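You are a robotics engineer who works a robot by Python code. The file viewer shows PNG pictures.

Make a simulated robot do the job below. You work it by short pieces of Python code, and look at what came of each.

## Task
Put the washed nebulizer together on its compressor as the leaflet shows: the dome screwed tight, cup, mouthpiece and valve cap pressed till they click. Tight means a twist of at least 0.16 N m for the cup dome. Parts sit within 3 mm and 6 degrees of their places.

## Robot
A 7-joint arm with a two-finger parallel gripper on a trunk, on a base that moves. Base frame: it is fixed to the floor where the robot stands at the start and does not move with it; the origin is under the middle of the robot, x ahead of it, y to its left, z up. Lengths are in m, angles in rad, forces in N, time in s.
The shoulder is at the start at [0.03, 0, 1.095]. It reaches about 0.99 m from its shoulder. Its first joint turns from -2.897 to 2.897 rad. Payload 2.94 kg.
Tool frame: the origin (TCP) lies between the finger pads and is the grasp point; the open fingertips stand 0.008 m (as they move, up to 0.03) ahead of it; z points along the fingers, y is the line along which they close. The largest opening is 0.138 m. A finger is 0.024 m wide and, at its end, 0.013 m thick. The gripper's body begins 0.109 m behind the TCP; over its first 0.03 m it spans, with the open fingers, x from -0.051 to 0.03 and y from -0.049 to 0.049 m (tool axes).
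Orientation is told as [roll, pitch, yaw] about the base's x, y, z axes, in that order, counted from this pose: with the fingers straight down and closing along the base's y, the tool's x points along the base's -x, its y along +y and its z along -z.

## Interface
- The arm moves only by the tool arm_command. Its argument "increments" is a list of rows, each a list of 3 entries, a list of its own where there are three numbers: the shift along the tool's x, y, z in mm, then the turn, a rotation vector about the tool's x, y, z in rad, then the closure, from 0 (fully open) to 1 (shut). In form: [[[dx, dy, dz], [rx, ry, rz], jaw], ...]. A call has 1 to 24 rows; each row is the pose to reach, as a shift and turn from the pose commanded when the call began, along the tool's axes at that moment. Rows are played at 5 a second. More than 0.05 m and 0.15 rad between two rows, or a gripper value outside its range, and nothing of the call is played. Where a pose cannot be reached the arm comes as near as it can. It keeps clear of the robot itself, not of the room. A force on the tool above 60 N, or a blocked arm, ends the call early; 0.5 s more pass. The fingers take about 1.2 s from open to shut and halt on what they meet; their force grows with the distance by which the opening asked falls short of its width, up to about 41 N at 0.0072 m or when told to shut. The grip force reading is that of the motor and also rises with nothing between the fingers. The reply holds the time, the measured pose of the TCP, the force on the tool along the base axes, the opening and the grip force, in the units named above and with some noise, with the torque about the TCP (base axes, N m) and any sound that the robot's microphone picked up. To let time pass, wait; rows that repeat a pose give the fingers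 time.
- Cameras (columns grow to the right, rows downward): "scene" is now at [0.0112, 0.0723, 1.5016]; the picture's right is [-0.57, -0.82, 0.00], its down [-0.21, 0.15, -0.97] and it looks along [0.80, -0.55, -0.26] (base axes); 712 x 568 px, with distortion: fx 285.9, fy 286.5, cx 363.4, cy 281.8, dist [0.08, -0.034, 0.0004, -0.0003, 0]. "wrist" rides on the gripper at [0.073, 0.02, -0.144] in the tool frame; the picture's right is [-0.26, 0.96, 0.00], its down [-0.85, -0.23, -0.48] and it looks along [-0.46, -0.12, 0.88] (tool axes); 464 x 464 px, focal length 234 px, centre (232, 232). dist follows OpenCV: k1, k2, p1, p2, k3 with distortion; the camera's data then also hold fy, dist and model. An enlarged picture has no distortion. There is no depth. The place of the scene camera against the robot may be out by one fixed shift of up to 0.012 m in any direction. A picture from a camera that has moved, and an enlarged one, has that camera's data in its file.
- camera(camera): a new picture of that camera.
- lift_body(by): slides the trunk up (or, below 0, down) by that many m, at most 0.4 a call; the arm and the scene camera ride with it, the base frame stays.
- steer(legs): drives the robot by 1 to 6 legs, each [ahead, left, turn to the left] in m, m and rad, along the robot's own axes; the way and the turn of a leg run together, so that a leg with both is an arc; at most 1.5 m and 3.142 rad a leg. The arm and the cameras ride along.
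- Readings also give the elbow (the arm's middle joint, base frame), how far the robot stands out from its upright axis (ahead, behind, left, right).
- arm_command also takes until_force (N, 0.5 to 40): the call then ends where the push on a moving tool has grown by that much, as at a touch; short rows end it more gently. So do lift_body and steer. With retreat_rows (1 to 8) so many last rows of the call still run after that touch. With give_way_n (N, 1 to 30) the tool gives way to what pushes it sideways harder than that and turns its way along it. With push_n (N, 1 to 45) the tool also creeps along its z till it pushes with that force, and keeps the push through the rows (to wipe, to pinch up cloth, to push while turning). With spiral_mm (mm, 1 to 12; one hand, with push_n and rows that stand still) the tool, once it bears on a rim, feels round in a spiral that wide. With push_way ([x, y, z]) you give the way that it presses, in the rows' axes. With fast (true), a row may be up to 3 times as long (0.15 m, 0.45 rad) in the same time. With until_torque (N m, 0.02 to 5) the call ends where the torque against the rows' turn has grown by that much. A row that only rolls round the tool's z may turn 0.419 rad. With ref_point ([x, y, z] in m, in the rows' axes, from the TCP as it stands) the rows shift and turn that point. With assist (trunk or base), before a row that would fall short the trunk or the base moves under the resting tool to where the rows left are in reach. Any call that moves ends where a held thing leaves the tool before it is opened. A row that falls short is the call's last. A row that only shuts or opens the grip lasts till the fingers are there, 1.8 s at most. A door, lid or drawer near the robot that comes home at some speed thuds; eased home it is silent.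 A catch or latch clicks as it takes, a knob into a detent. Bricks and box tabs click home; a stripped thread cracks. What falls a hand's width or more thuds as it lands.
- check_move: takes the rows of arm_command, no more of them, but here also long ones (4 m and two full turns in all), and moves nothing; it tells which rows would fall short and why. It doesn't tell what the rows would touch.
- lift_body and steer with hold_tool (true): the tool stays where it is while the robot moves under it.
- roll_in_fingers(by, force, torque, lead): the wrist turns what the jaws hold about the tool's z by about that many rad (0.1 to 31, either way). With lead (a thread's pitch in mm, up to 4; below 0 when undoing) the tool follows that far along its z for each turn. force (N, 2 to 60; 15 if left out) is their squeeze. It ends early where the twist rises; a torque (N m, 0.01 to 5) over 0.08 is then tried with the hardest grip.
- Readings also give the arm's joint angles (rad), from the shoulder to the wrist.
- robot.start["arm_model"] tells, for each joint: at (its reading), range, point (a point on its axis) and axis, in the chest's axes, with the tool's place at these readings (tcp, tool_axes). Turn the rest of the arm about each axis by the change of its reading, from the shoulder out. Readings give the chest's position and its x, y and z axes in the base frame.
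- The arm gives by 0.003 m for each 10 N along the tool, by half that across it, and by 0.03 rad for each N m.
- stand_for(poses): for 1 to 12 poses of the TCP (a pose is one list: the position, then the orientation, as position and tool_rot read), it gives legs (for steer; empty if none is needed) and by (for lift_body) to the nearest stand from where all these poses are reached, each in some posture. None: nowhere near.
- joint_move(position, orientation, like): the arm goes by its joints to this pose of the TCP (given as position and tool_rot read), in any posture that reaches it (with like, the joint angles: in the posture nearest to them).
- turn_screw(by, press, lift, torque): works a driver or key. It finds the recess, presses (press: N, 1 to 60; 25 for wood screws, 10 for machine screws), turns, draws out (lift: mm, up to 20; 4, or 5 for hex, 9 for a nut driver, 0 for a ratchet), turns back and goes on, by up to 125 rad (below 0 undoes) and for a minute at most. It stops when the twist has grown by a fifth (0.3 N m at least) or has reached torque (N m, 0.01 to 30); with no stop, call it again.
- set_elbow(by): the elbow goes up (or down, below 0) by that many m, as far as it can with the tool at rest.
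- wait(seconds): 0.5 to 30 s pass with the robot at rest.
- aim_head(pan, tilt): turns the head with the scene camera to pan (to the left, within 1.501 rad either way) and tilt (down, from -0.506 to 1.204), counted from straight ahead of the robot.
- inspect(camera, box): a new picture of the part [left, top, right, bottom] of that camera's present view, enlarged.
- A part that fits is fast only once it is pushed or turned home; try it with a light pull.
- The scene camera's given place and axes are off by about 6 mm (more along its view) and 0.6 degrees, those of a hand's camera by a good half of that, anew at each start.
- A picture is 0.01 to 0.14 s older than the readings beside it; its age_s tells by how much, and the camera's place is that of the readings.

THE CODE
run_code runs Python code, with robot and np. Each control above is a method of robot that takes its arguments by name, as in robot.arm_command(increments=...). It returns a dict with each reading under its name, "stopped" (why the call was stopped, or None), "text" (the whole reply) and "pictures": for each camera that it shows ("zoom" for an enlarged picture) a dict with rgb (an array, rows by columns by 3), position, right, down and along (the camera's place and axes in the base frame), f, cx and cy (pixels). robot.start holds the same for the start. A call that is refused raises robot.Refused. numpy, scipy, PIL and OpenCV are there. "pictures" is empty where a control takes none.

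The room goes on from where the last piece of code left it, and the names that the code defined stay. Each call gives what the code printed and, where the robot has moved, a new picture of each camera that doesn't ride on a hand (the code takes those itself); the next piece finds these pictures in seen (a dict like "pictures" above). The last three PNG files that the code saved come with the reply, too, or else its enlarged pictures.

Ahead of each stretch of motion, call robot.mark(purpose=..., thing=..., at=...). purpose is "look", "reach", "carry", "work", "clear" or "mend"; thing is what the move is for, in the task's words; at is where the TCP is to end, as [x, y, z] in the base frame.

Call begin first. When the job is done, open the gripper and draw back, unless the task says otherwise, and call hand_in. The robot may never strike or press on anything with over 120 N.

Request:
begin()

```text
The code runs in /workdir/runs/start0.
time: 0.0
position: [0.1217, -0.3114, 1.1694]
tool_rot: [0.0, 0.001, 0.001]
ft_force: [0.4, 0.0, 0.3]
moment: [0.0, -0.02, 0.01]
width: 0.1378
finger_force: 0.1
joint angles: [0.099, -0.337, -0.92, 1.876, -0.267, 1.477, -0.965]
elbow: [-0.0746, -0.0179, 1.4435]
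trunk travel left (down, up): [-0.315, 0.138]
robot x, y, heading: [0.0022, 0.0028, 0.002]
stands out: [0.283, 0.283, 0.283, 0.404]
chest position: [0.0001, -0.0006, 1.0956]
chest axes: [[1.0, 0.0, 0.0], [0.0, 1.0, 0.0], [0.0, 0.0, 1.0]]
head pan, tilt: [-0.604, 0.262]
at 0 s; pictures: scene
```

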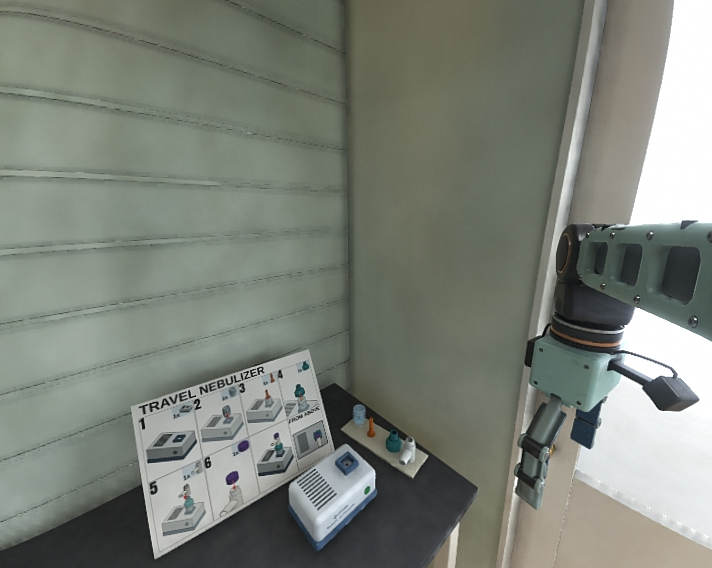

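```python
from PIL import Image
import json
print({k:v for k,v in robot.start.items() if k not in('pictures',)})
def zoom(box,name,cam='scene'):
    r=robot.inspect(camera=cam,box=box)
    p=r['pictures']['zoom']
    Image.fromarray(np.array(p['rgb']).astype('uint8')).save(name)
    return p
z1=zoom([120,340,340,560],'z1.png')
z2=zoom([330,390,440,500],'z2.png')
z3=zoom([280,440,390,550],'z3.png')
print({k:v for k,v in z1.items() if k!='rgb'}, z1['rgb'].shape)
```

```text
{'stopped': None, 'text': 'time: 0.0\nposition: [0.1217, -0.3114, 1.1694]\ntool_rot: [0.0, 0.001, 0.001]\nft_force: [0.4, 0.0, 0.3]\nmoment: [0.0, -0.02, 0.01]\nwidth: 0.1378\nfinger_force: 0.1\njoint angles: [0.099, -0.337, -0.92, 1.876, -0.267, 1.477, -0.965]\nelbow: [-0.0746, -0.0179, 1.4435]\ntrunk travel left (down, up): [-0.315, 0.138]\nrobot x, y, heading: [0.0022, 0.0028, 0.002]\nstands out: [0.283, 0.283, 0.283, 0.404]\nchest position: [0.0001, -0.0006, 1.0956]\nchest axes: [[1.0, 0.0, 0.0], [0.0, 1.0, 0.0], [0.0, 0.0, 1.0]]\nhead pan, tilt: [-0.604, 0.262]', 'time': 0.0, 'position': [0.1217, -0.3114, 1.1694], 'tool_rot': [0.0, 0.001, 0.001], 'ft_force': [0.4, 0.0, 0.3], 'moment': [0.0, -0.02, 0.01], 'width': 0.1378, 'finger_force': 0.1, 'joint angles': [0.099, -0.337, -0.92, 1.876, -0.267, 1.477, -0.965], 'elbow': [-0.0746, -0.0179, 1.4435], 'trunk travel left (down, up)': [-0.315, 0.138], 'robot x, y, heading': [0.0022, 0.0028, 0.002], 'stands out': [0.283, 0.283, 0.283, 0.404], 'chest position': [0.0001, -0.0006, 1.0956], 'chest axes': [[1.0, 0.0, 0.0], [0.0, 1.0, 0.0], [0.0, 0.0, 1.0]], 'head pan, tilt': [-0.604, 0.262], 'arm_model': {'at': [0.09948, -0.33667, -0.91996, 1.87675, -0.26669, 1.47742, -0.96552], 'range': [[-2.86234, 2.86234], [-1.46608, 2.05949], [-2.56563, 2.56563], [0.03491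, 2.56563], [-2.86234, 2.86234], [-2.00713, 2.00713], [-3.00197, 3.00197]], 'point': [[0.03, 0.0, -0.14], [0.03, 0.0, 0.0], [-0.0055, 0.0035, 0.1019], [-0.0716, -0.0172, 0.3466], [-0.0138, -0.1166, 0.369], [0.1209, -0.3115, 0.3468], [0.121, -0.3115, 0.2768]], 'axis': [[0.0, 0.0, -1.0], [0.0992, 0.9951, 0.0], [-0.3287, 0.0328, 0.9439], [0.8074, 0.5283, 0.2628], [0.5663, -0.8189, -0.0935], [0.8225, 0.5687, 0.0004], [0.0002, 0.0004, -1.0]], 'slides': [False, False, False, False, False, False, False], 'tcp': [0.121, -0.3114, 0.0748], 'tool_axes': [[-1.0, 0.0003, -0.0002], [0.0003, 1.0, 0.0004], [0.0002, 0.0004, -1.0]]}}
{'position': array([0.0112, 0.0723, 1.5016]), 'right': array([-0.5673, -0.8235,  0.    ]), 'down': array([-0.2126,  0.1464, -0.9661]), 'along': array([ 0.7956, -0.5481, -0.2581]), 'f': 777.2, 'cx': 704.1, 'cy': -151.6, 'age_s': 0.036} (571, 712, 3)
at 0 s; pictures: z1.png, z2.png, z3.png
```

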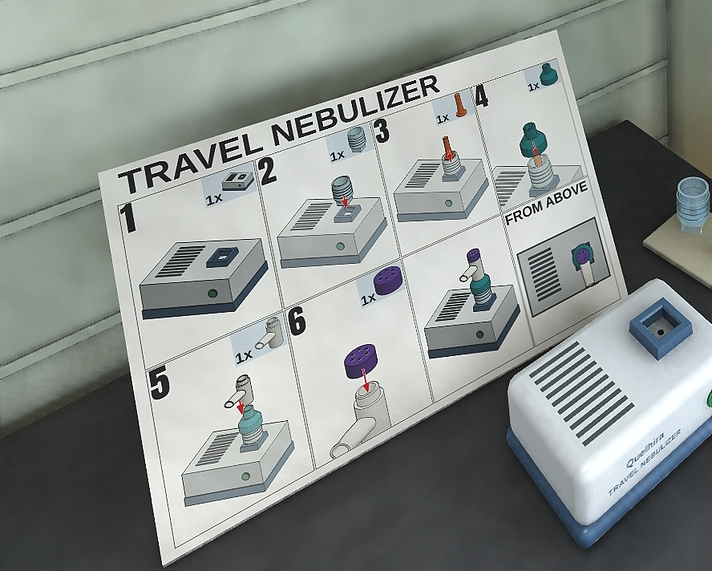

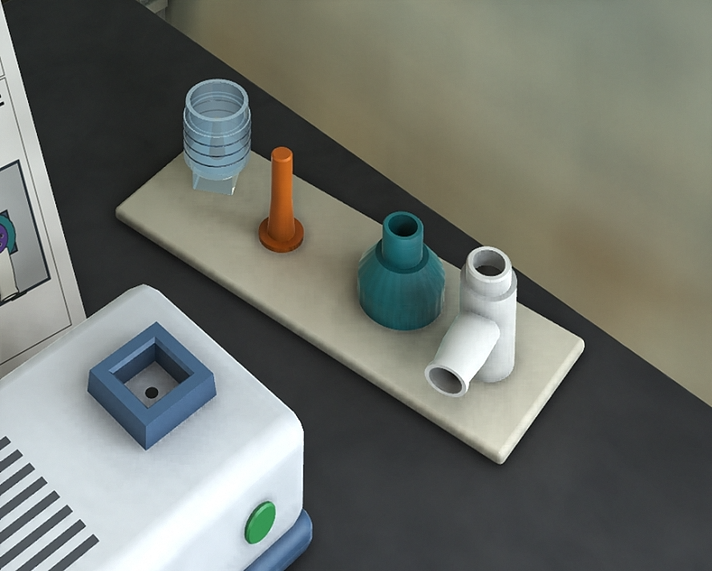

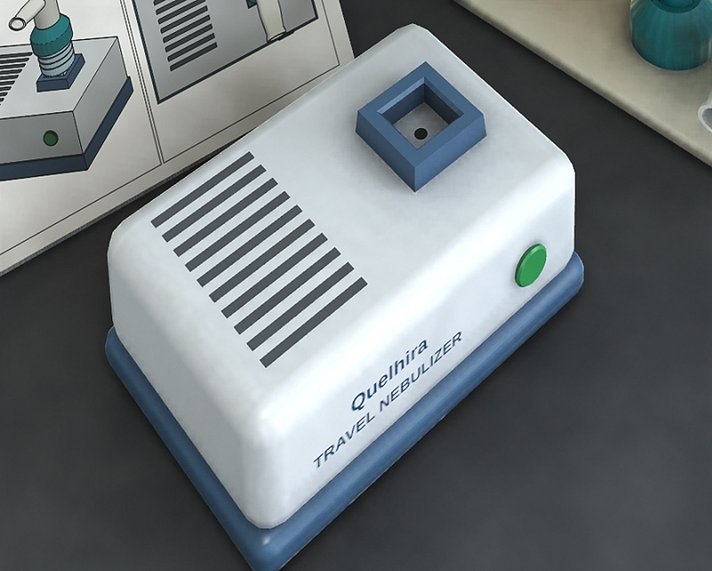

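```python
z1=zoom([185,375,265,455],'z1.png')
z2=zoom([245,345,335,435],'z2.png')
z3=zoom([245,405,340,500],'z3.png')
```

```text
at 0 s; pictures: z1.png, z2.png, z3.png
```

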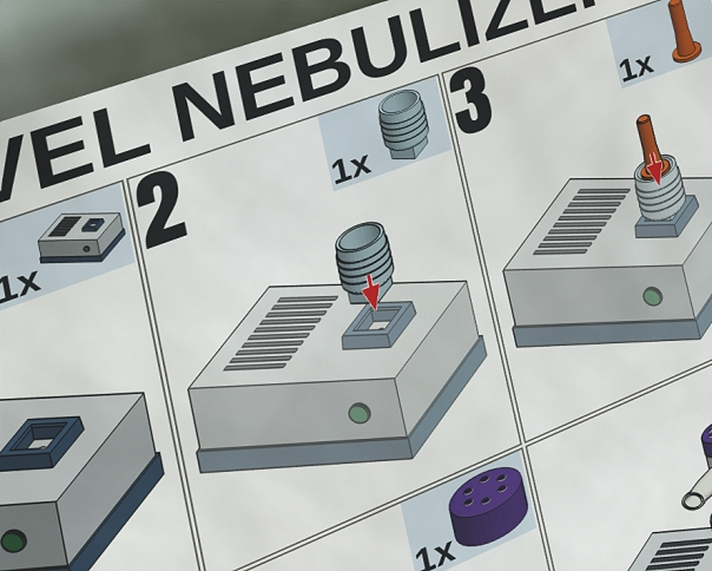

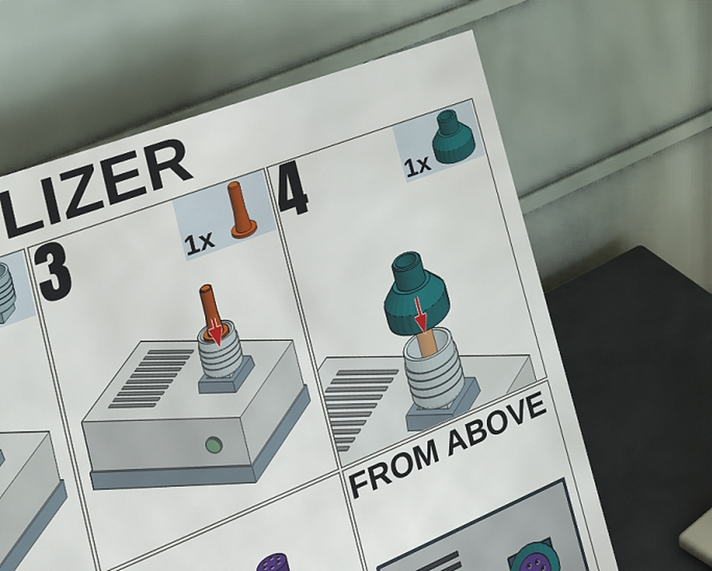

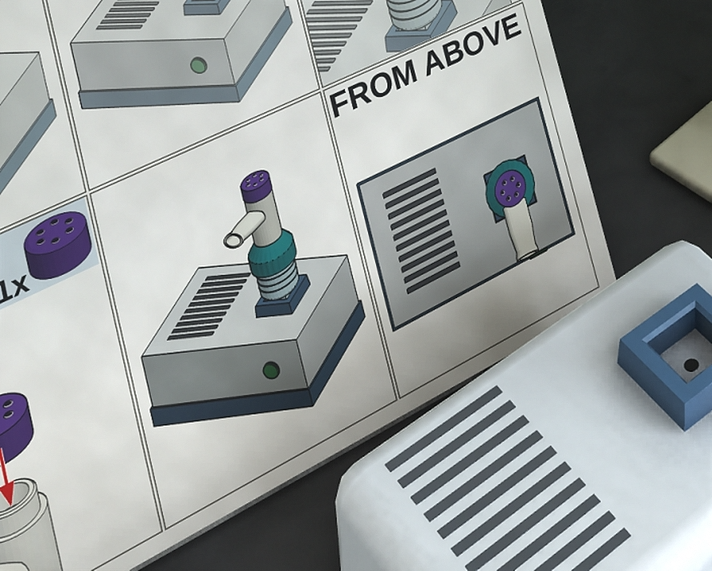

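```python
z1=zoom([140,455,220,555],'z1.png')
z2=zoom([195,430,275,530],'z2.png')
r=robot.camera(camera='wrist')
Image.fromarray(r['pictures']['wrist']['rgb']).save('w.png')
print({k:v for k,v in r['pictures']['wrist'].items() if k!='rgb'})
```

```text
{'position': array([ 0.0495, -0.292 ,  1.3142]), 'right': array([2.619e-01, 9.651e-01, 7.000e-04]), 'down': array([ 0.849 , -0.2308,  0.4752]), 'along': array([ 0.4588, -0.1239, -0.8798]), 'f': 233.5, 'cx': 232.0, 'cy': 232.0, 'age_s': 0.047}
at 0 s; pictures: z1.png, z2.png, w.png
```

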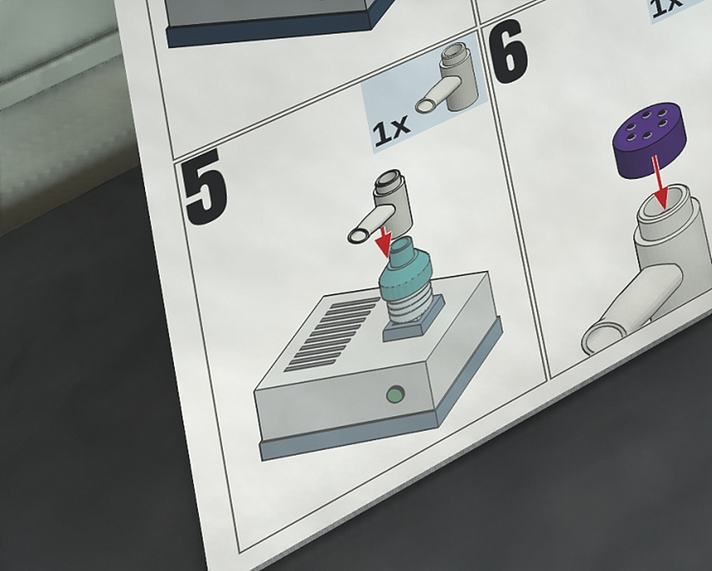

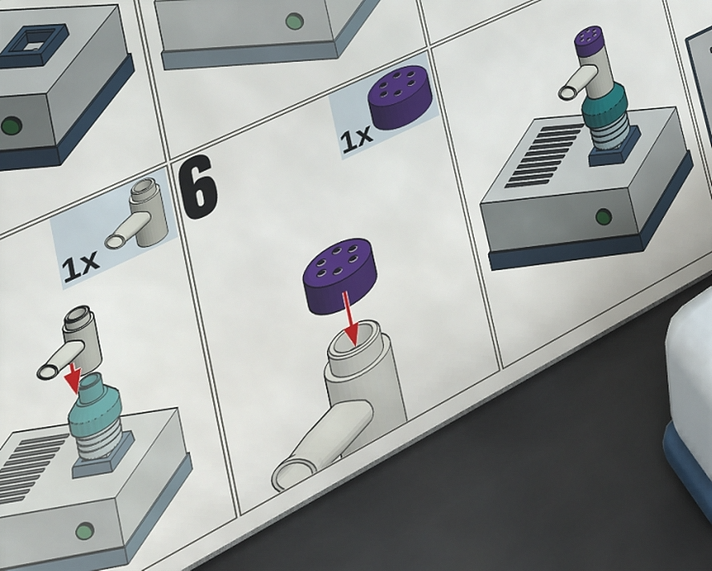

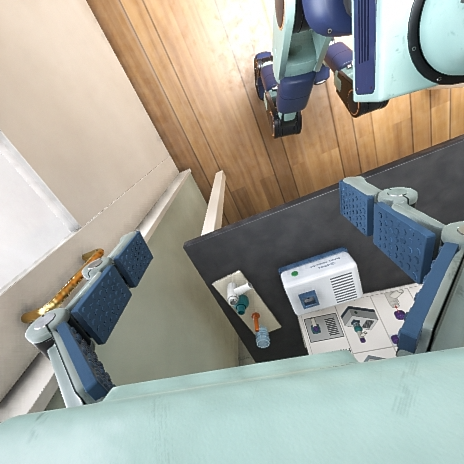

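```python
w1=zoom([195,240,375,375],'z1.png','wrist')
w2=zoom([200,260,295,355],'z2.png','wrist')
z3=zoom([0,440,200,568],'z3.png')
print(w1['rgb'].shape,{k:v for k,v in w1.items() if k!='rgb'})
```

```text
(464, 464, 3) {'position': array([ 0.0495, -0.292 ,  1.3142]), 'right': array([2.619e-01, 9.651e-01, 7.000e-04]), 'down': array([ 0.849 , -0.2308,  0.4752]), 'along': array([ 0.4588, -0.1239, -0.8798]), 'f': 601.9, 'cx': 95.4, 'cy': 37.4, 'age_s': 0.047}
at 0 s; pictures: z1.png, z2.png, z3.png
```

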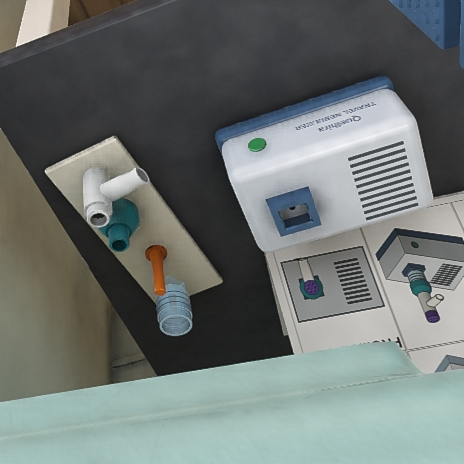

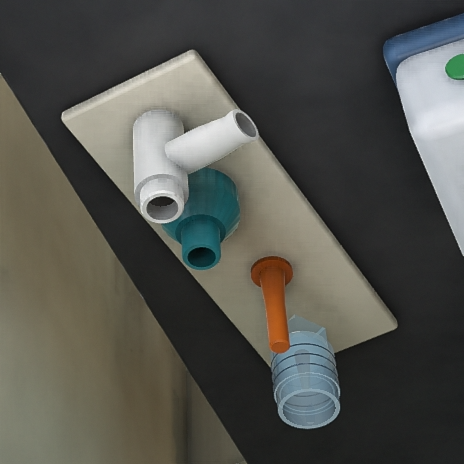

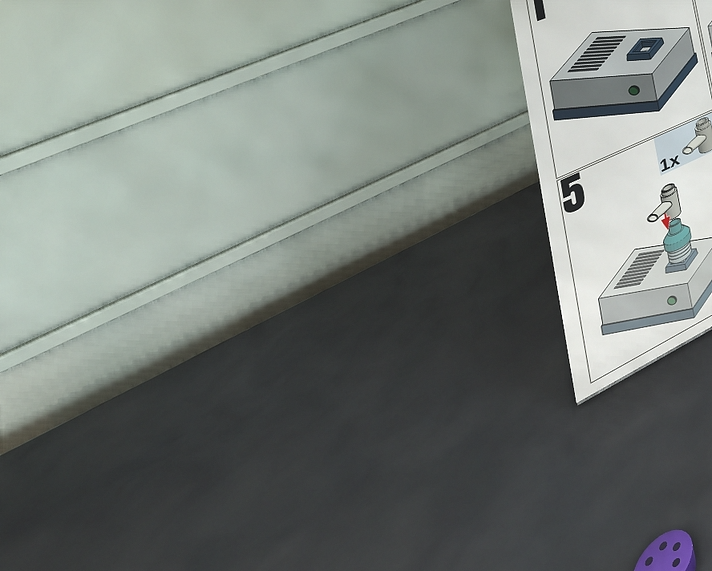

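```python
S0=dict(robot.start['pictures']['scene'])
# keep zooms from this first view for triangulation
A_parts=zoom([330,390,440,500],'z2.png')
A_comp=zoom([280,440,390,550],'z3.png')
W0=r['pictures']['wrist']; W0a=w1; W0b=w2
robot.mark(purpose='look',thing='nebulizer parts and valve cap',at=[0.1217,-0.3114,1.1694])
r=robot.aim_head(pan=-0.42,tilt=0.92)
print(r['text'])
```

```text
time: 1.0
position: [0.1217, -0.3114, 1.1694]
tool_rot: [0.0, 0.001, 0.001]
ft_force: [0.2, 0.4, 0.2]
moment: [0.03, -0.01, 0.0]
width: 0.1378
finger_force: 0.1
joint angles: [0.099, -0.337, -0.92, 1.876, -0.267, 1.477, -0.965]
elbow: [-0.0746, -0.0179, 1.4435]
trunk travel left (down, up): [-0.315, 0.138]
robot x, y, heading: [0.0022, 0.0028, 0.002]
stands out: [0.283, 0.283, 0.283, 0.404]
chest position: [0.0001, -0.0006, 1.0956]
chest axes: [[1.0, 0.0, 0.0], [0.0, 1.0, 0.0], [0.0, 0.0, 1.0]]
head pan, tilt: [-0.595, 0.291]
cut short: leg 1
at 1 s; pictures: scene, z2.png, z3.png
```

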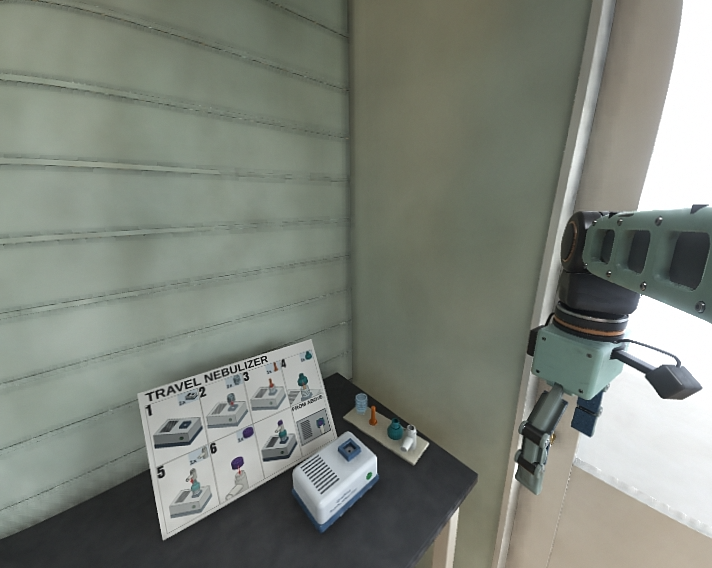

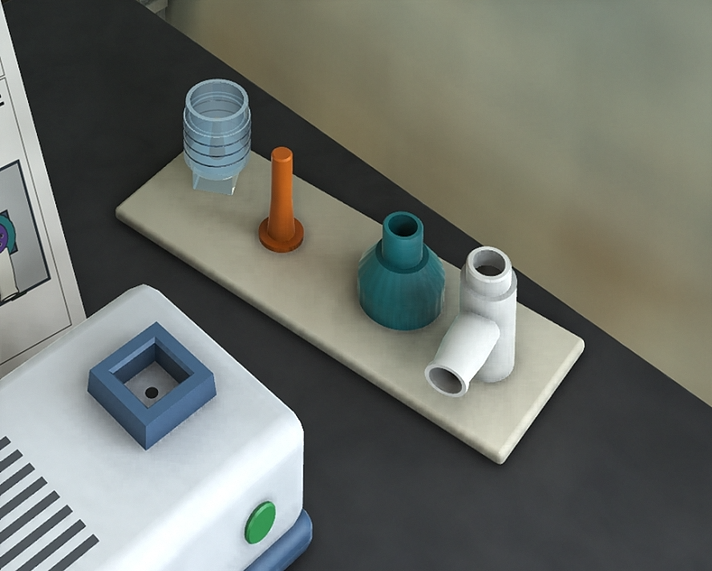

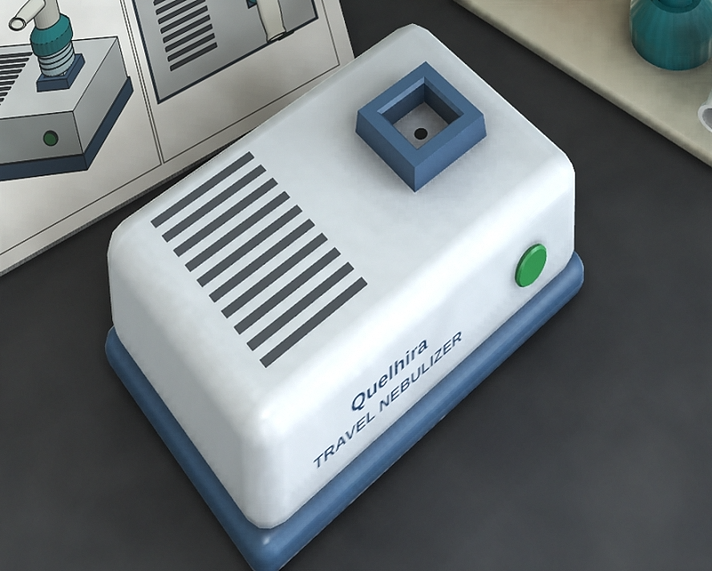

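```python
print({k:v for k,v in r.items() if k not in('pictures','text')})
print({k:v for k,v in seen['scene'].items() if k!='rgb'})
import cv2
def ray(p,u,v):
    if p.get('dist') is not None and np.any(p['dist']):
        K=np.array([[p['f'],0,p['cx']],[0,p.get('fy',p['f']),p['cy']],[0,0,1]])
        x,y=cv2.undistortPoints(np.array([[[u,v]]],float),K,np.array(p['dist'],float))[0,0]
    else:
        x=(u-p['cx'])/p['f']; y=(v-p['cy'])/p['f']
    d=np.array(p['right'])*x+np.array(p['down'])*y+np.array(p['along'])
    return np.array(p['position'],float),d/np.linalg.norm(d)
def tri(*obs):
    A=np.zeros((3,3));b=np.zeros(3);rs=[ray(*o) for o in obs]
    for o,d in rs:
        M=np.eye(3)-np.outer(d,d);A+=M;b+=M@o
    X=np.linalg.solve(A,b)
    return X,[float(np.linalg.norm(np.cross(X-o,d))) for o,d in rs]
def onz(p,u,v,z):
    o,d=ray(p,u,v);return o+d*(z-o[2])/d[2]
def proj(p,X):
    X=np.atleast_2d(X)-np.array(p['position'])
    x=X@np.array(p['right']);y=X@np.array(p['down']);z=X@np.array(p['along'])
    x=x/z;y=y/z
    if p.get('dist') is not None and np.any(p['dist']):
        k1,k2,p1,p2,k3=p['dist'];r2=x*x+y*y;k=1+k1*r2+k2*r2**2+k3*r2**3
        x,y=x*k+2*p1*x*y+p2*(r2+2*x*x),y*k+p1*(r2+2*y*y)+2*p2*x*y
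    return np.c_[x*p['f']+p['cx'],y*p.get('fy',p['f'])+p['cy']]
np.set_printoptions(precision=4,suppress=True)
for n,a,b in [('cup top',(217,101),(308,409)),('insert top',(282,153),(280,346)),('insert base',(281,232),(271,272)),('dome top',(403,225),(201,257)),('mouth top',(489,263),(162,208)),('spout',(446,380),(245,124)),('cloth c1',(501,458),(193,52)),('cloth c2',(583,343),(62,115)),('cloth c3',(117,209),(397,324))]:
    print(n,*tri((A_parts,*a),(W0b,*b)))
for n,a,b in [('hole',(421,133),(292,210)),('button',(532,265),(257,145)),('sock1',(426,62),(280,236)),('sock2',(484,113),(266,198)),('sock3',(415,167),(309,187)),('sock4',(357,111),(321,225))]:
    print(n,*tri((A_comp,*a),(W0a,*b)))
```

```text
{'stopped': None, 'time': 1.0, 'position': [0.1217, -0.3114, 1.1694], 'tool_rot': [0.0, 0.001, 0.001], 'ft_force': [0.2, 0.4, 0.2], 'moment': [0.03, -0.01, 0.0], 'width': 0.1378, 'finger_force': 0.1, 'joint angles': [0.099, -0.337, -0.92, 1.876, -0.267, 1.477, -0.965], 'elbow': [-0.0746, -0.0179, 1.4435], 'trunk travel left (down, up)': [-0.315, 0.138], 'robot x, y, heading': [0.0022, 0.0028, 0.002], 'stands out': [0.283, 0.283, 0.283, 0.404], 'chest position': [0.0001, -0.0006, 1.0956], 'chest axes': [[1.0, 0.0, 0.0], [0.0, 1.0, 0.0], [0.0, 0.0, 1.0]], 'head pan, tilt': [-0.595, 0.291], 'cut short': 'leg 1'}
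{'position': array([0.0115, 0.0731, 1.4983]), 'right': array([-0.5609, -0.8279,  0.    ]), 'down': array([-0.2372,  0.1607, -0.9581]), 'along': array([ 0.7932, -0.5374, -0.2866]), 'f': 285.9, 'cx': 363.4, 'cy': 281.8, 'fy': 286.5, 'dist': array([ 0.08  , -0.034 ,  0.0004, -0.0003,  0.    ]), 'model': 'radial', 'age_s': 0.054}
cup top [ 0.6703 -0.3659  0.8676] [0.002871297198679319, 0.0028712971986795625]
insert top [ 0.6108 -0.3704  0.869 ] [0.0038191362092843944, 0.0038191362092846112]
insert base [ 0.6112 -0.3708  0.8146] [0.004016457153247453, 0.004016457153247407]
dome top [ 0.5387 -0.399   0.8596] [0.0036448955932033953, 0.0036448955932036346]
mouth top [ 0.48   -0.4058  0.8769] [0.00353655386546216, 0.0035365538654621087]
spout [ 0.4526 -0.3533  0.8581] [0.0037529346195793625, 0.003752934619579364]
cloth c1 [ 0.4345 -0.3752  0.8133] [0.004103332657716981, 0.004103332657717042]
cloth c2 [ 0.4605 -0.4593  0.8111] [0.0044290480989973265, 0.004429048098997297]
cloth c3 [ 0.6818 -0.3032  0.8122] [0.004370484580258217, 0.004370484580258134]
hole [ 0.5054 -0.2204  0.8871] [0.0023445522163027636, 0.0023445522163026357]
button [ 0.4441 -0.2386  0.8585] [0.0032267149297929274, 0.0032267149297930332]
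sock1 [ 0.5279 -0.2372  0.8965] [0.0034619636166912404, 0.0034619636166911298]
sock2 [ 0.4873 -0.2438  0.8917] [0.008259881660387517, 0.00825988166038763]
sock3 [ 0.4807 -0.2036  0.8938] [0.007307782705961324, 0.007307782705961405]
sock4 [ 0.5227 -0.1977  0.8969] [0.003080433694384818, 0.0030804336943848413]
at 1 s; pictures: none, as the robot has not moved
```

```python
S1=dict(seen['scene'])
for n,uv in [('tbl FR',(478,486)),('tbl BR',(335,383)),('tbl front',(428,567)),('tbl back',(0,550)),('leaf BL',(156,558)),('leaf BR',(334,447))]:
    print(n,onz(S0,*uv,0.805))
for n,uv in [('tbl FR',(183,245)),('tbl front',(463,139)),('tbl r',(255,362))]:
    print(n,onz(W0,*uv,0.805))
for n,uv in [('floor',(190,172)),('floor',(85,0)),('floor leg',(222,173)),('floor2',(178,172))]:
    print(n,onz(W0,*uv,0.0))
B_cap=zoom([150,500,260,568],'z1.png')
print(B_cap['rgb'].shape)
w3=zoom([0,100,260,360],'z2.png','wrist')
z4=zoom([400,330,640,568],'z3.png')
```

```text
tbl FR [ 0.3362 -0.5065  0.805 ]
tbl BR [ 0.9197 -0.414   0.805 ]
tbl front [ 0.2897 -0.275   0.805 ]
tbl back [0.7958 0.4607 0.805 ]
leaf BL [0.6142 0.1674 0.805 ]
leaf BR [ 0.6473 -0.2601  0.805 ]
tbl FR [ 0.3186 -0.4944  0.805 ]
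tbl front [0.2305 0.1478 0.805 ]
tbl r [ 0.8419 -0.4222  0.805 ]
floor [ 0.3033 -0.6044  0.    ]
floor [-0.4846 -0.78    0.    ]
floor leg [ 0.3558 -0.4325  0.    ]
floor2 [ 0.2857 -0.6694  0.    ]
(571, 712, 3)
at 1 s; pictures: z1.png, z2.png, z3.png
```

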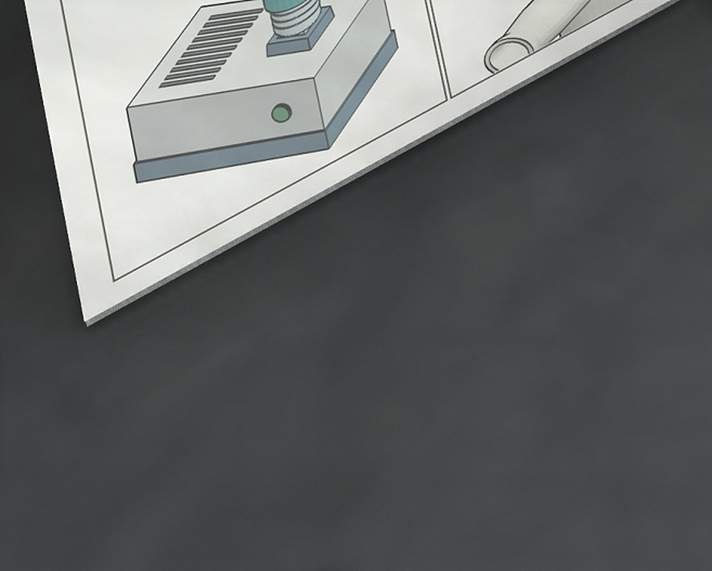

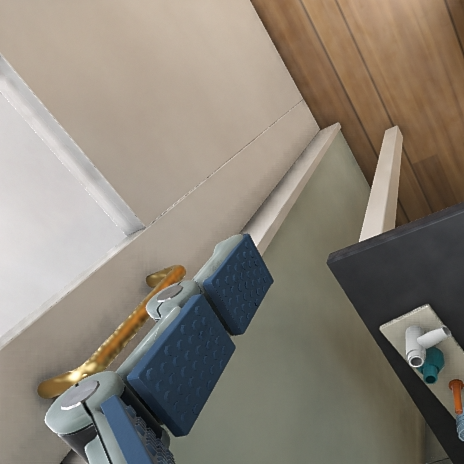

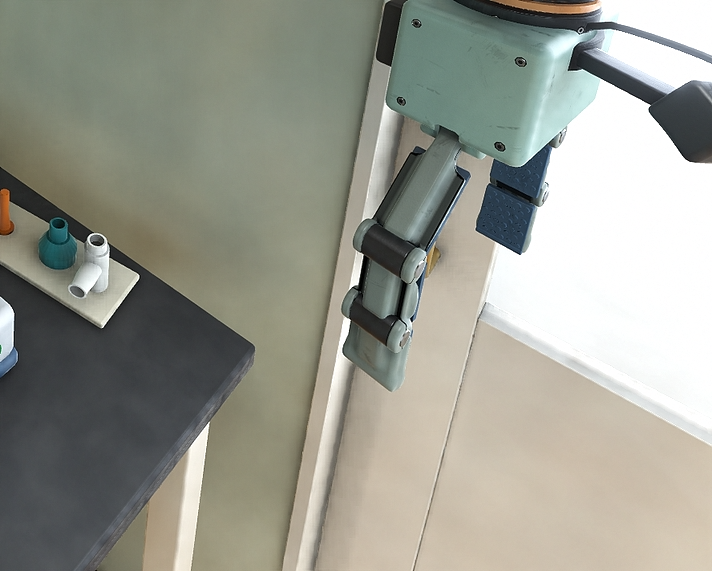

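```python
A_cap=z3
print('cap',onz(A_cap,664,553,0.82))
poses=[[0.67,-0.366,0.865,0,0,-0.3],[0.67,-0.366,0.98,0,0,-0.3],[0.611,-0.37,0.885,0,0,0],[0.539,-0.399,0.845,0,0,0.2],[0.48,-0.406,0.87,0,0,-1.08],[0.505,-0.22,0.94,0,0,0.14],[0.505,-0.22,1.1,0,0,0.14],[0.47,0.16,0.835,0,0,0.3]]
r=robot.stand_for(poses=poses);print(r['text'])
L=zoom([290,400,340,455],'z1.png')
P=zoom([345,385,385,425],'z2.png')
```

```text
cap [0.4805 0.1267 0.82  ]
legs: [[0.075, -0.225, 0.0]]
by: 0.0
at 1 s; pictures: scene, z1.png, z2.png
```

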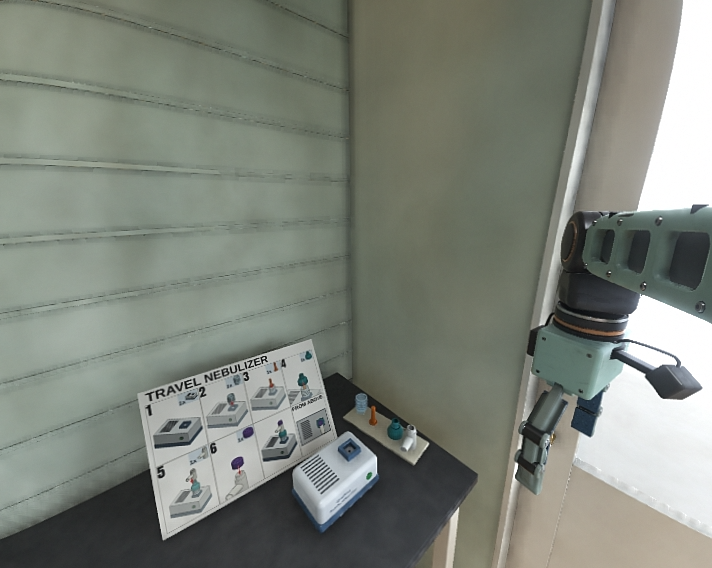

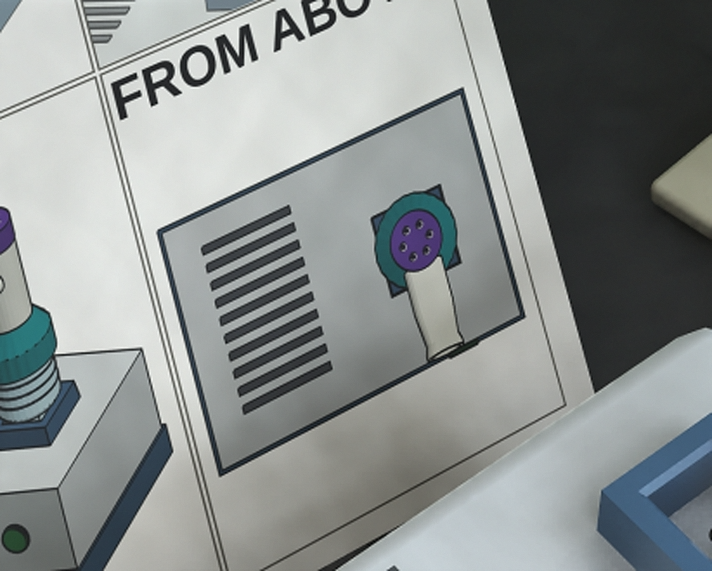

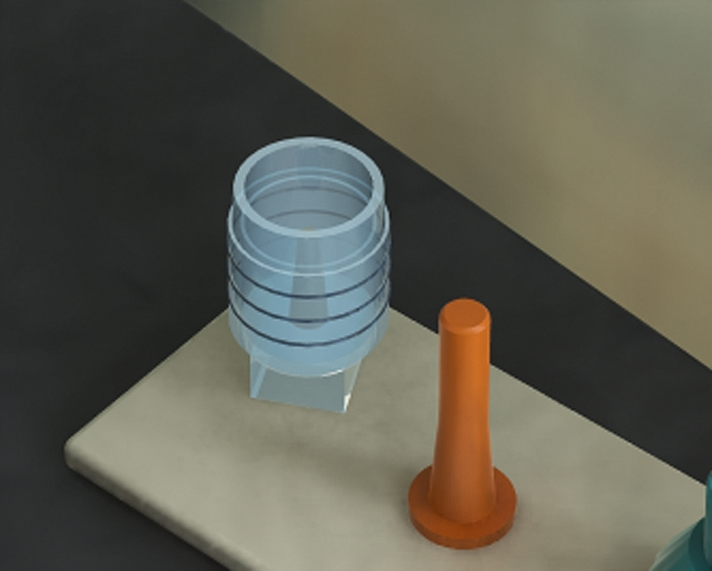

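```python
print('wheel',onz(W0,286,133,0.06),onz(W0,257,70,0.06),onz(W0,365,110,0.06))
for z in (0.7,0.8,0.95): print('trunk',onz(W0,357,102,z),onz(W0,440,88,z))
w3=zoom([240,0,464,224],'z2.png','wrist')
H=cv2.getPerspectiveTransform(np.float32([[158,231],[464,88],[525,317],[220,476]]),np.float32([[50,50],[650,50],[650,450],[50,450]]))
Image.fromarray(cv2.warpPerspective(L['rgb'],H,(700,520))).save('z1.png')
a=onz(P,250,398,0.812);b=onz(P,347,412,0.812);print(a,b,np.linalg.norm(a-b),np.degrees(np.arctan2(*(a-b)[[1,0]])))
a=onz(P,233,187,0.8676);b=onz(P,385,187,0.8676);print(a,b,np.linalg.norm(a-b))
for q in [((426,62),(484,113)),((484,113),(415,167)),((415,167),(357,111)),((357,111),(426,62)),((151,222),(251,151)),((251,151),(368,284))]:
    a=onz(A_comp,*q[0],0.896);b=onz(A_comp,*q[1],0.896);print(np.linalg.norm(a-b),np.degrees(np.arctan2(*(a-b)[[1,0]]))%90)
```

```text
wheel [ 0.2344 -0.0633  0.06  ] [-0.0565 -0.1473  0.06  ] [0.2323 0.3157 0.06  ]
trunk [ 0.1173 -0.0121  0.7   ] [0.1378 0.1681 0.7   ]
trunk [ 0.1063 -0.0577  0.8   ] [0.1234 0.0932 0.8   ]
trunk [ 0.0897 -0.1261  0.95  ] [ 0.1019 -0.0192  0.95  ]
[ 0.6761 -0.3518  0.812 ] [ 0.6585 -0.3691  0.812 ] 0.024650429424232588 44.606467436827025
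[ 0.6854 -0.3533  0.8676] [ 0.6643 -0.3844  0.8676] 0.03759722332066653
0.03931900217983213 9.818794544538406
0.04034798537749987 8.593052816937544
0.03989917202508898 9.521232673643738
0.040157464957650046 7.759882598097477
0.04979453760032591 8.54869477597795
0.08328706261749354 8.123887613877104
at 1 s; pictures: z2.png, z1.png
```

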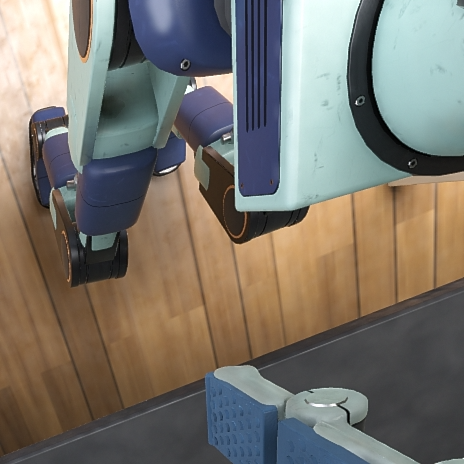

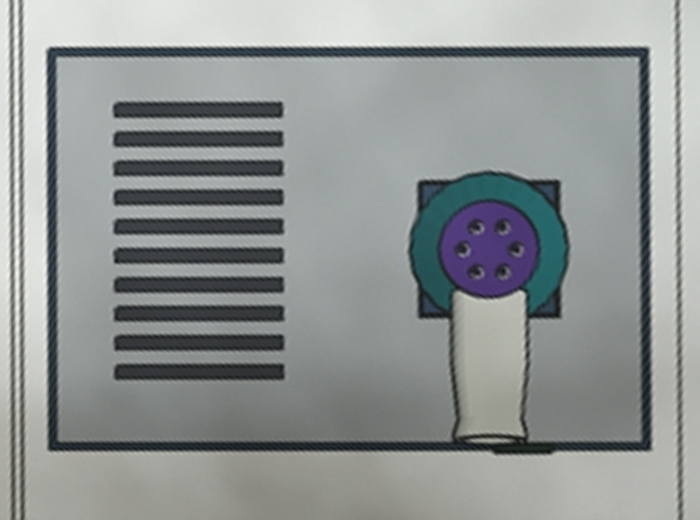

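```python
from scipy.spatial.transform import Rotation as Rot, Slerp
from scipy.interpolate import PchipInterpolator
R0=np.diag([-1.,1,-1])
def Rof(rpy): return Rot.from_euler('xyz',rpy).as_matrix()@R0
st={'r':robot.start,'jaw':0.0}
def upd(r,show=True):
    st['r']=r
    if show:
        skip=('elbow','trunk','robot x','stands','chest','head')
        print(' | '.join(l for l in r['text'].split('\n') if not l.startswith(skip)),'| stopped:',r['stopped'])
    return r
def pose(): return np.array(st['r']['position']),Rof(st['r']['tool_rot'])
def jaw_of(w): return float(np.clip(1-w/0.138,0,1))
def plan(pts,rpy=None,w=None,step=0.04,astep=0.125,blend=0.03,rspan=(0,1),jspan=(0,1),nmin=2):
    p0,Rc=pose();P=[p0]+[np.array(p,float) for p in pts]
    Q=[P[0]]
    for i in range(1,len(P)-1):
        a,b,c=P[i-1],P[i],P[i+1];la=np.linalg.norm(b-a);lc=np.linalg.norm(c-b)
        s=b+(a-b)*min(blend/la,0.5);e=b+(c-b)*min(blend/lc,0.5)
        Q+=[(1-t)**2*s+2*t*(1-t)*b+t*t*e for t in np.linspace(0,1,9)]
    Q.append(P[-1]);Q=np.array(Q)
    d=np.r_[0,np.cumsum(np.linalg.norm(np.diff(Q,axis=0),axis=1)+1e-9)];Lg=d[-1]
    rv=np.zeros(3) if rpy is None else Rot.from_matrix(Rc.T@Rof(rpy)).as_rotvec()
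    j0=st['jaw'];j1=j0 if w is None else jaw_of(w)
    for n in range(nmin,25):
        t=np.arange(1,n+1)/n; s=0.35*t+0.65*(3*t*t-2*t**3)
        sr=np.clip((s-rspan[0])/(rspan[1]-rspan[0]),0,1); sj=np.clip((s-jspan[0])/(jspan[1]-jspan[0]),0,1)
        if np.diff(np.r_[0,s]).max()*Lg<=step and np.diff(np.r_[0,sr]).max()*np.linalg.norm(rv)<=astep: break
    rows=[]
    for a,b,c in zip(s,sr,sj):
        p=np.array([np.interp(a*Lg,d,Q[:,k]) for k in range(3)])
        rows.append([(Rc.T@(p-p0)*1000).round(3).tolist(),(rv*b).round(5).tolist(),round(j0+(j1-j0)*c,4)])
    return rows
def run(rows,**kw):
    r=robot.arm_command(increments=rows,**kw);st['jaw']=rows[-1][2];return upd(r)
def go(pts,rpy=None,w=None,cmd={},**kw): return run(plan(pts,rpy,w,**kw),**cmd)
PICS={}
def tag(p):
    p=dict(p);p['tcp'],p['R']=pose();p['w']=st['r']['width'];return p
def shot(cam,key=None,name=None):
    r=robot.camera(camera=cam)
    if 'position' in r: st['r']=r
    p=tag(r['pictures'][cam])
    if key: PICS[key]=p
    if name: Image.fromarray(p['rgb']).save(name)
    st[cam]=p
    return p
def zat(cam,X,size,key=None,name=None):
    p=st[cam];u,v=proj(p,np.array(X))[0]
    dist=(np.array(X)-p['position'])@p['along'];h=size/2/dist*p['f']
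    Hh,Ww=p['rgb'].shape[:2];hx=h*Ww/Hh
    u=np.clip(u,hx,Ww-hx);v=np.clip(v,h,Hh-h)
    r=robot.inspect(camera=cam,box=[int(round(u-hx)),int(round(v-h)),int(round(u+hx)),int(round(v+h))])
    z=tag(r['pictures']['zoom']);z['cam']=cam
    if key: PICS[key]=z
    if name: Image.fromarray(z['rgb']).save(name)
    return z
rows=plan([[0.46,-0.15,1.03]],[0,0,0.15],0.068)
print(len(rows),robot.check_move(increments=rows)['text'])
robot.mark(purpose='reach',thing='cup',at=[0.46,-0.15,1.03])
run(rows)
p=shot('wrist','w1','w.png')
```

```text
14 every row is in reach
time: 4.5 | position: [0.4594, -0.1502, 1.0318] | tool_rot: [-0.001, 0.0, 0.147] | ft_force: [-1.3, 0.2, 0.4] | moment: [0.01, 0.0, 0.01] | width: 0.0673 | finger_force: 0.2 | joint angles: [-0.127, 0.307, -0.56, 1.78, 0.182, 1.107, -0.642] | joints allow a turn about the tool's z of: [4.363, -2.443] | stopped: None
at 5 s; pictures: scene, w.png
```

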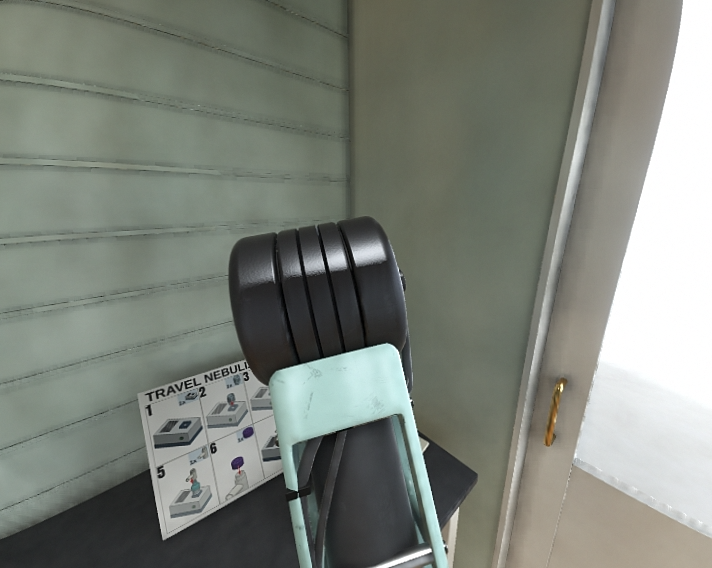

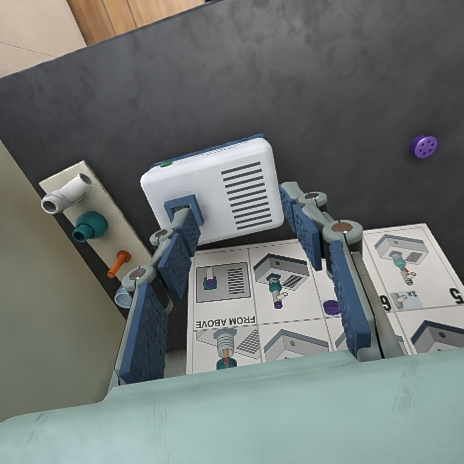

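```python
print(st['r']['elbow'],st['r']['stands out'])
zat('wrist',[0.4805,0.1267,0.815],0.08,'w1cap')
zat('wrist',[0.49,-0.17,0.885],0.2,'w1comp')
zat('wrist',[0.55,-0.39,0.85],0.28,'w1parts')
robot.mark(purpose='reach',thing='cup',at=[0.51,-0.32,1.03])
r=upd(robot.steer(legs=[[0.05,-0.17,0]]),False);print(r['text'])
p=shot('wrist','w2','w.png')
```

```text
[0.1679, -0.0016, 1.4316] [0.512, 0.283, 0.283, 0.283]
time: 6.7
position: [0.51, -0.3205, 1.0313]
tool_rot: [-0.001, 0.0, 0.147]
ft_force: [0.9, 0.0, -0.1]
moment: [-0.03, -0.01, 0.02]
width: 0.067
finger_force: 0.1
joint angles: [-0.127, 0.307, -0.56, 1.78, 0.182, 1.107, -0.642]
elbow: [0.2196, -0.1715, 1.4278]
trunk travel left (down, up): [-0.315, 0.138]
robot x, y, heading: [0.048, -0.1719, 0.004]
stands out: [0.512, 0.283, 0.283, 0.283]
chest position: [0.0501, -0.1701, 1.0947]
chest axes: [[1.0, 0.0, 0.0002], [0.0, 1.0, -0.0003], [-0.0002, 0.0003, 1.0]]
head pan, tilt: [-0.595, 0.291]
at 7 s; pictures: scene, w.png
```

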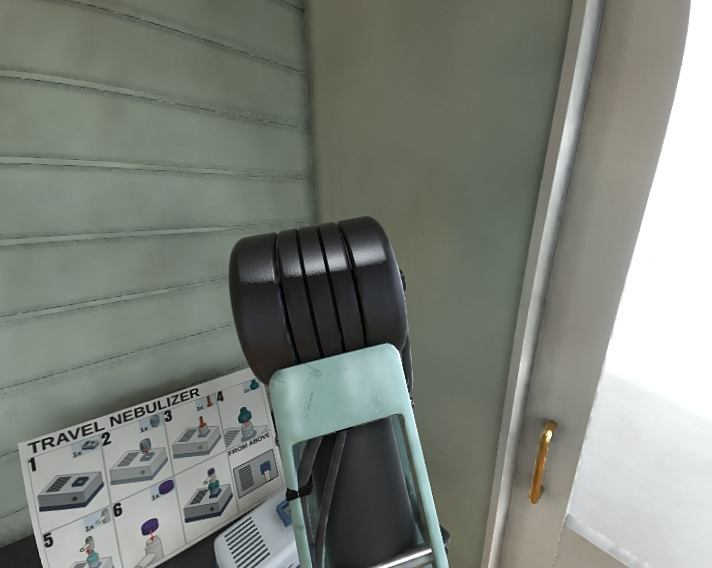

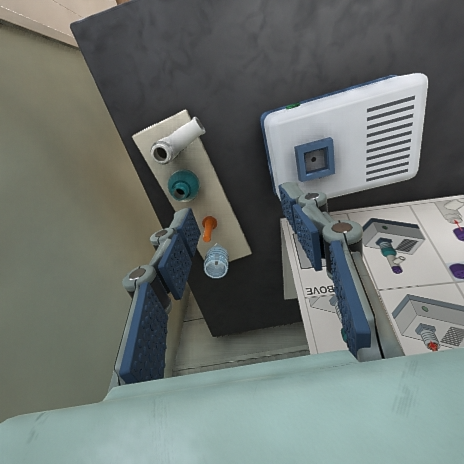

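```python
def sheet(keys,name,cols=2):
    ims=[PICS[k]['rgb'] if isinstance(k,str) else k for k in keys]
    h=max(i.shape[0] for i in ims);w=max(i.shape[1] for i in ims);rws=(len(ims)+cols-1)//cols
    S=np.zeros((h*rws,w*cols,3),'uint8')
    for n,i in enumerate(ims): S[n//cols*h:n//cols*h+i.shape[0],n%cols*w:n%cols*w+i.shape[1]]=i
    Image.fromarray(S).save(name)
def up(p,s=2):
    q=dict(p);q['rgb']=cv2.resize(p['rgb'],None,fx=s,fy=s,interpolation=cv2.INTER_CUBIC);return q['rgb']
zat('wrist',[0.505,-0.22,0.893],0.08,'w2sock')
zat('wrist',[0.67,-0.366,0.84],0.09,'w2cup')
zat('wrist',[0.611,-0.3705,0.84],0.09,'w2ins')
zat('wrist',[0.539,-0.399,0.84],0.09,'w2dome')
zat('wrist',[0.47,-0.385,0.85],0.11,'w2mouth')
zat('wrist',[0.49,-0.17,0.885],0.22,'w2comp')
zat('wrist',[0.55,-0.39,0.85],0.28,'w2parts')
Image.fromarray(up(PICS['w2sock'])).save('z1.png')
Image.fromarray(up(PICS['w2cup'])).save('z2.png')
sheet(['w2ins','w2dome','w2mouth','w1cap'],'z3.png')
for k in ('w2sock','w2cup','w2'):print({a:b for a,b in PICS[k].items() if a!='rgb'})
```

```text
{'position': array([ 0.4349, -0.3129,  1.1736]), 'right': array([0.1158, 0.9933, 0.0001]), 'down': array([ 0.8734, -0.1019,  0.4762]), 'along': array([ 0.473 , -0.0551, -0.8793]), 'f': 1593.4, 'cx': -348.0, 'cy': 709.6, 'age_s': 0.025, 'tcp': array([ 0.51  , -0.3205,  1.0313]), 'R': array([[-0.9892, -0.1465,  0.0001],
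       [-0.1465,  0.9892, -0.001 ],
       [ 0.    , -0.001 , -1.    ]]), 'w': 0.067, 'cam': 'wrist'}
{'position': array([ 0.4349, -0.3129,  1.1736]), 'right': array([0.1158, 0.9933, 0.0001]), 'down': array([ 0.8734, -0.1019,  0.4762]), 'along': array([ 0.473 , -0.0551, -0.8793]), 'f': 2083.6, 'cx': 361.4, 'cy': -35.7, 'age_s': 0.025, 'tcp': array([ 0.51  , -0.3205,  1.0313]), 'R': array([[-0.9892, -0.1465,  0.0001],
       [-0.1465,  0.9892, -0.001 ],
       [ 0.    , -0.001 , -1.    ]]), 'w': 0.067, 'cam': 'wrist'}
{'position': array([ 0.4349, -0.3129,  1.1736]), 'right': array([0.1158, 0.9933, 0.0001]), 'down': array([ 0.8734, -0.1019,  0.4762]), 'along': array([ 0.473 , -0.0551, -0.8793]), 'f': 233.5, 'cx': 232.0, 'cy': 232.0, 'age_s': 0.025, 'tcp': array([ 0.51  , -0.3205,  1.0313]), 'R': array([[-0.9892, -0.1465,  0.0001],
       [-0.1465,  0.9892, -0.001 ],
       [ 0.    , -0.001 , -1.    ]]), 'w': 0.067}
at 7 s; pictures: z1.png, z2.png, z3.png
```

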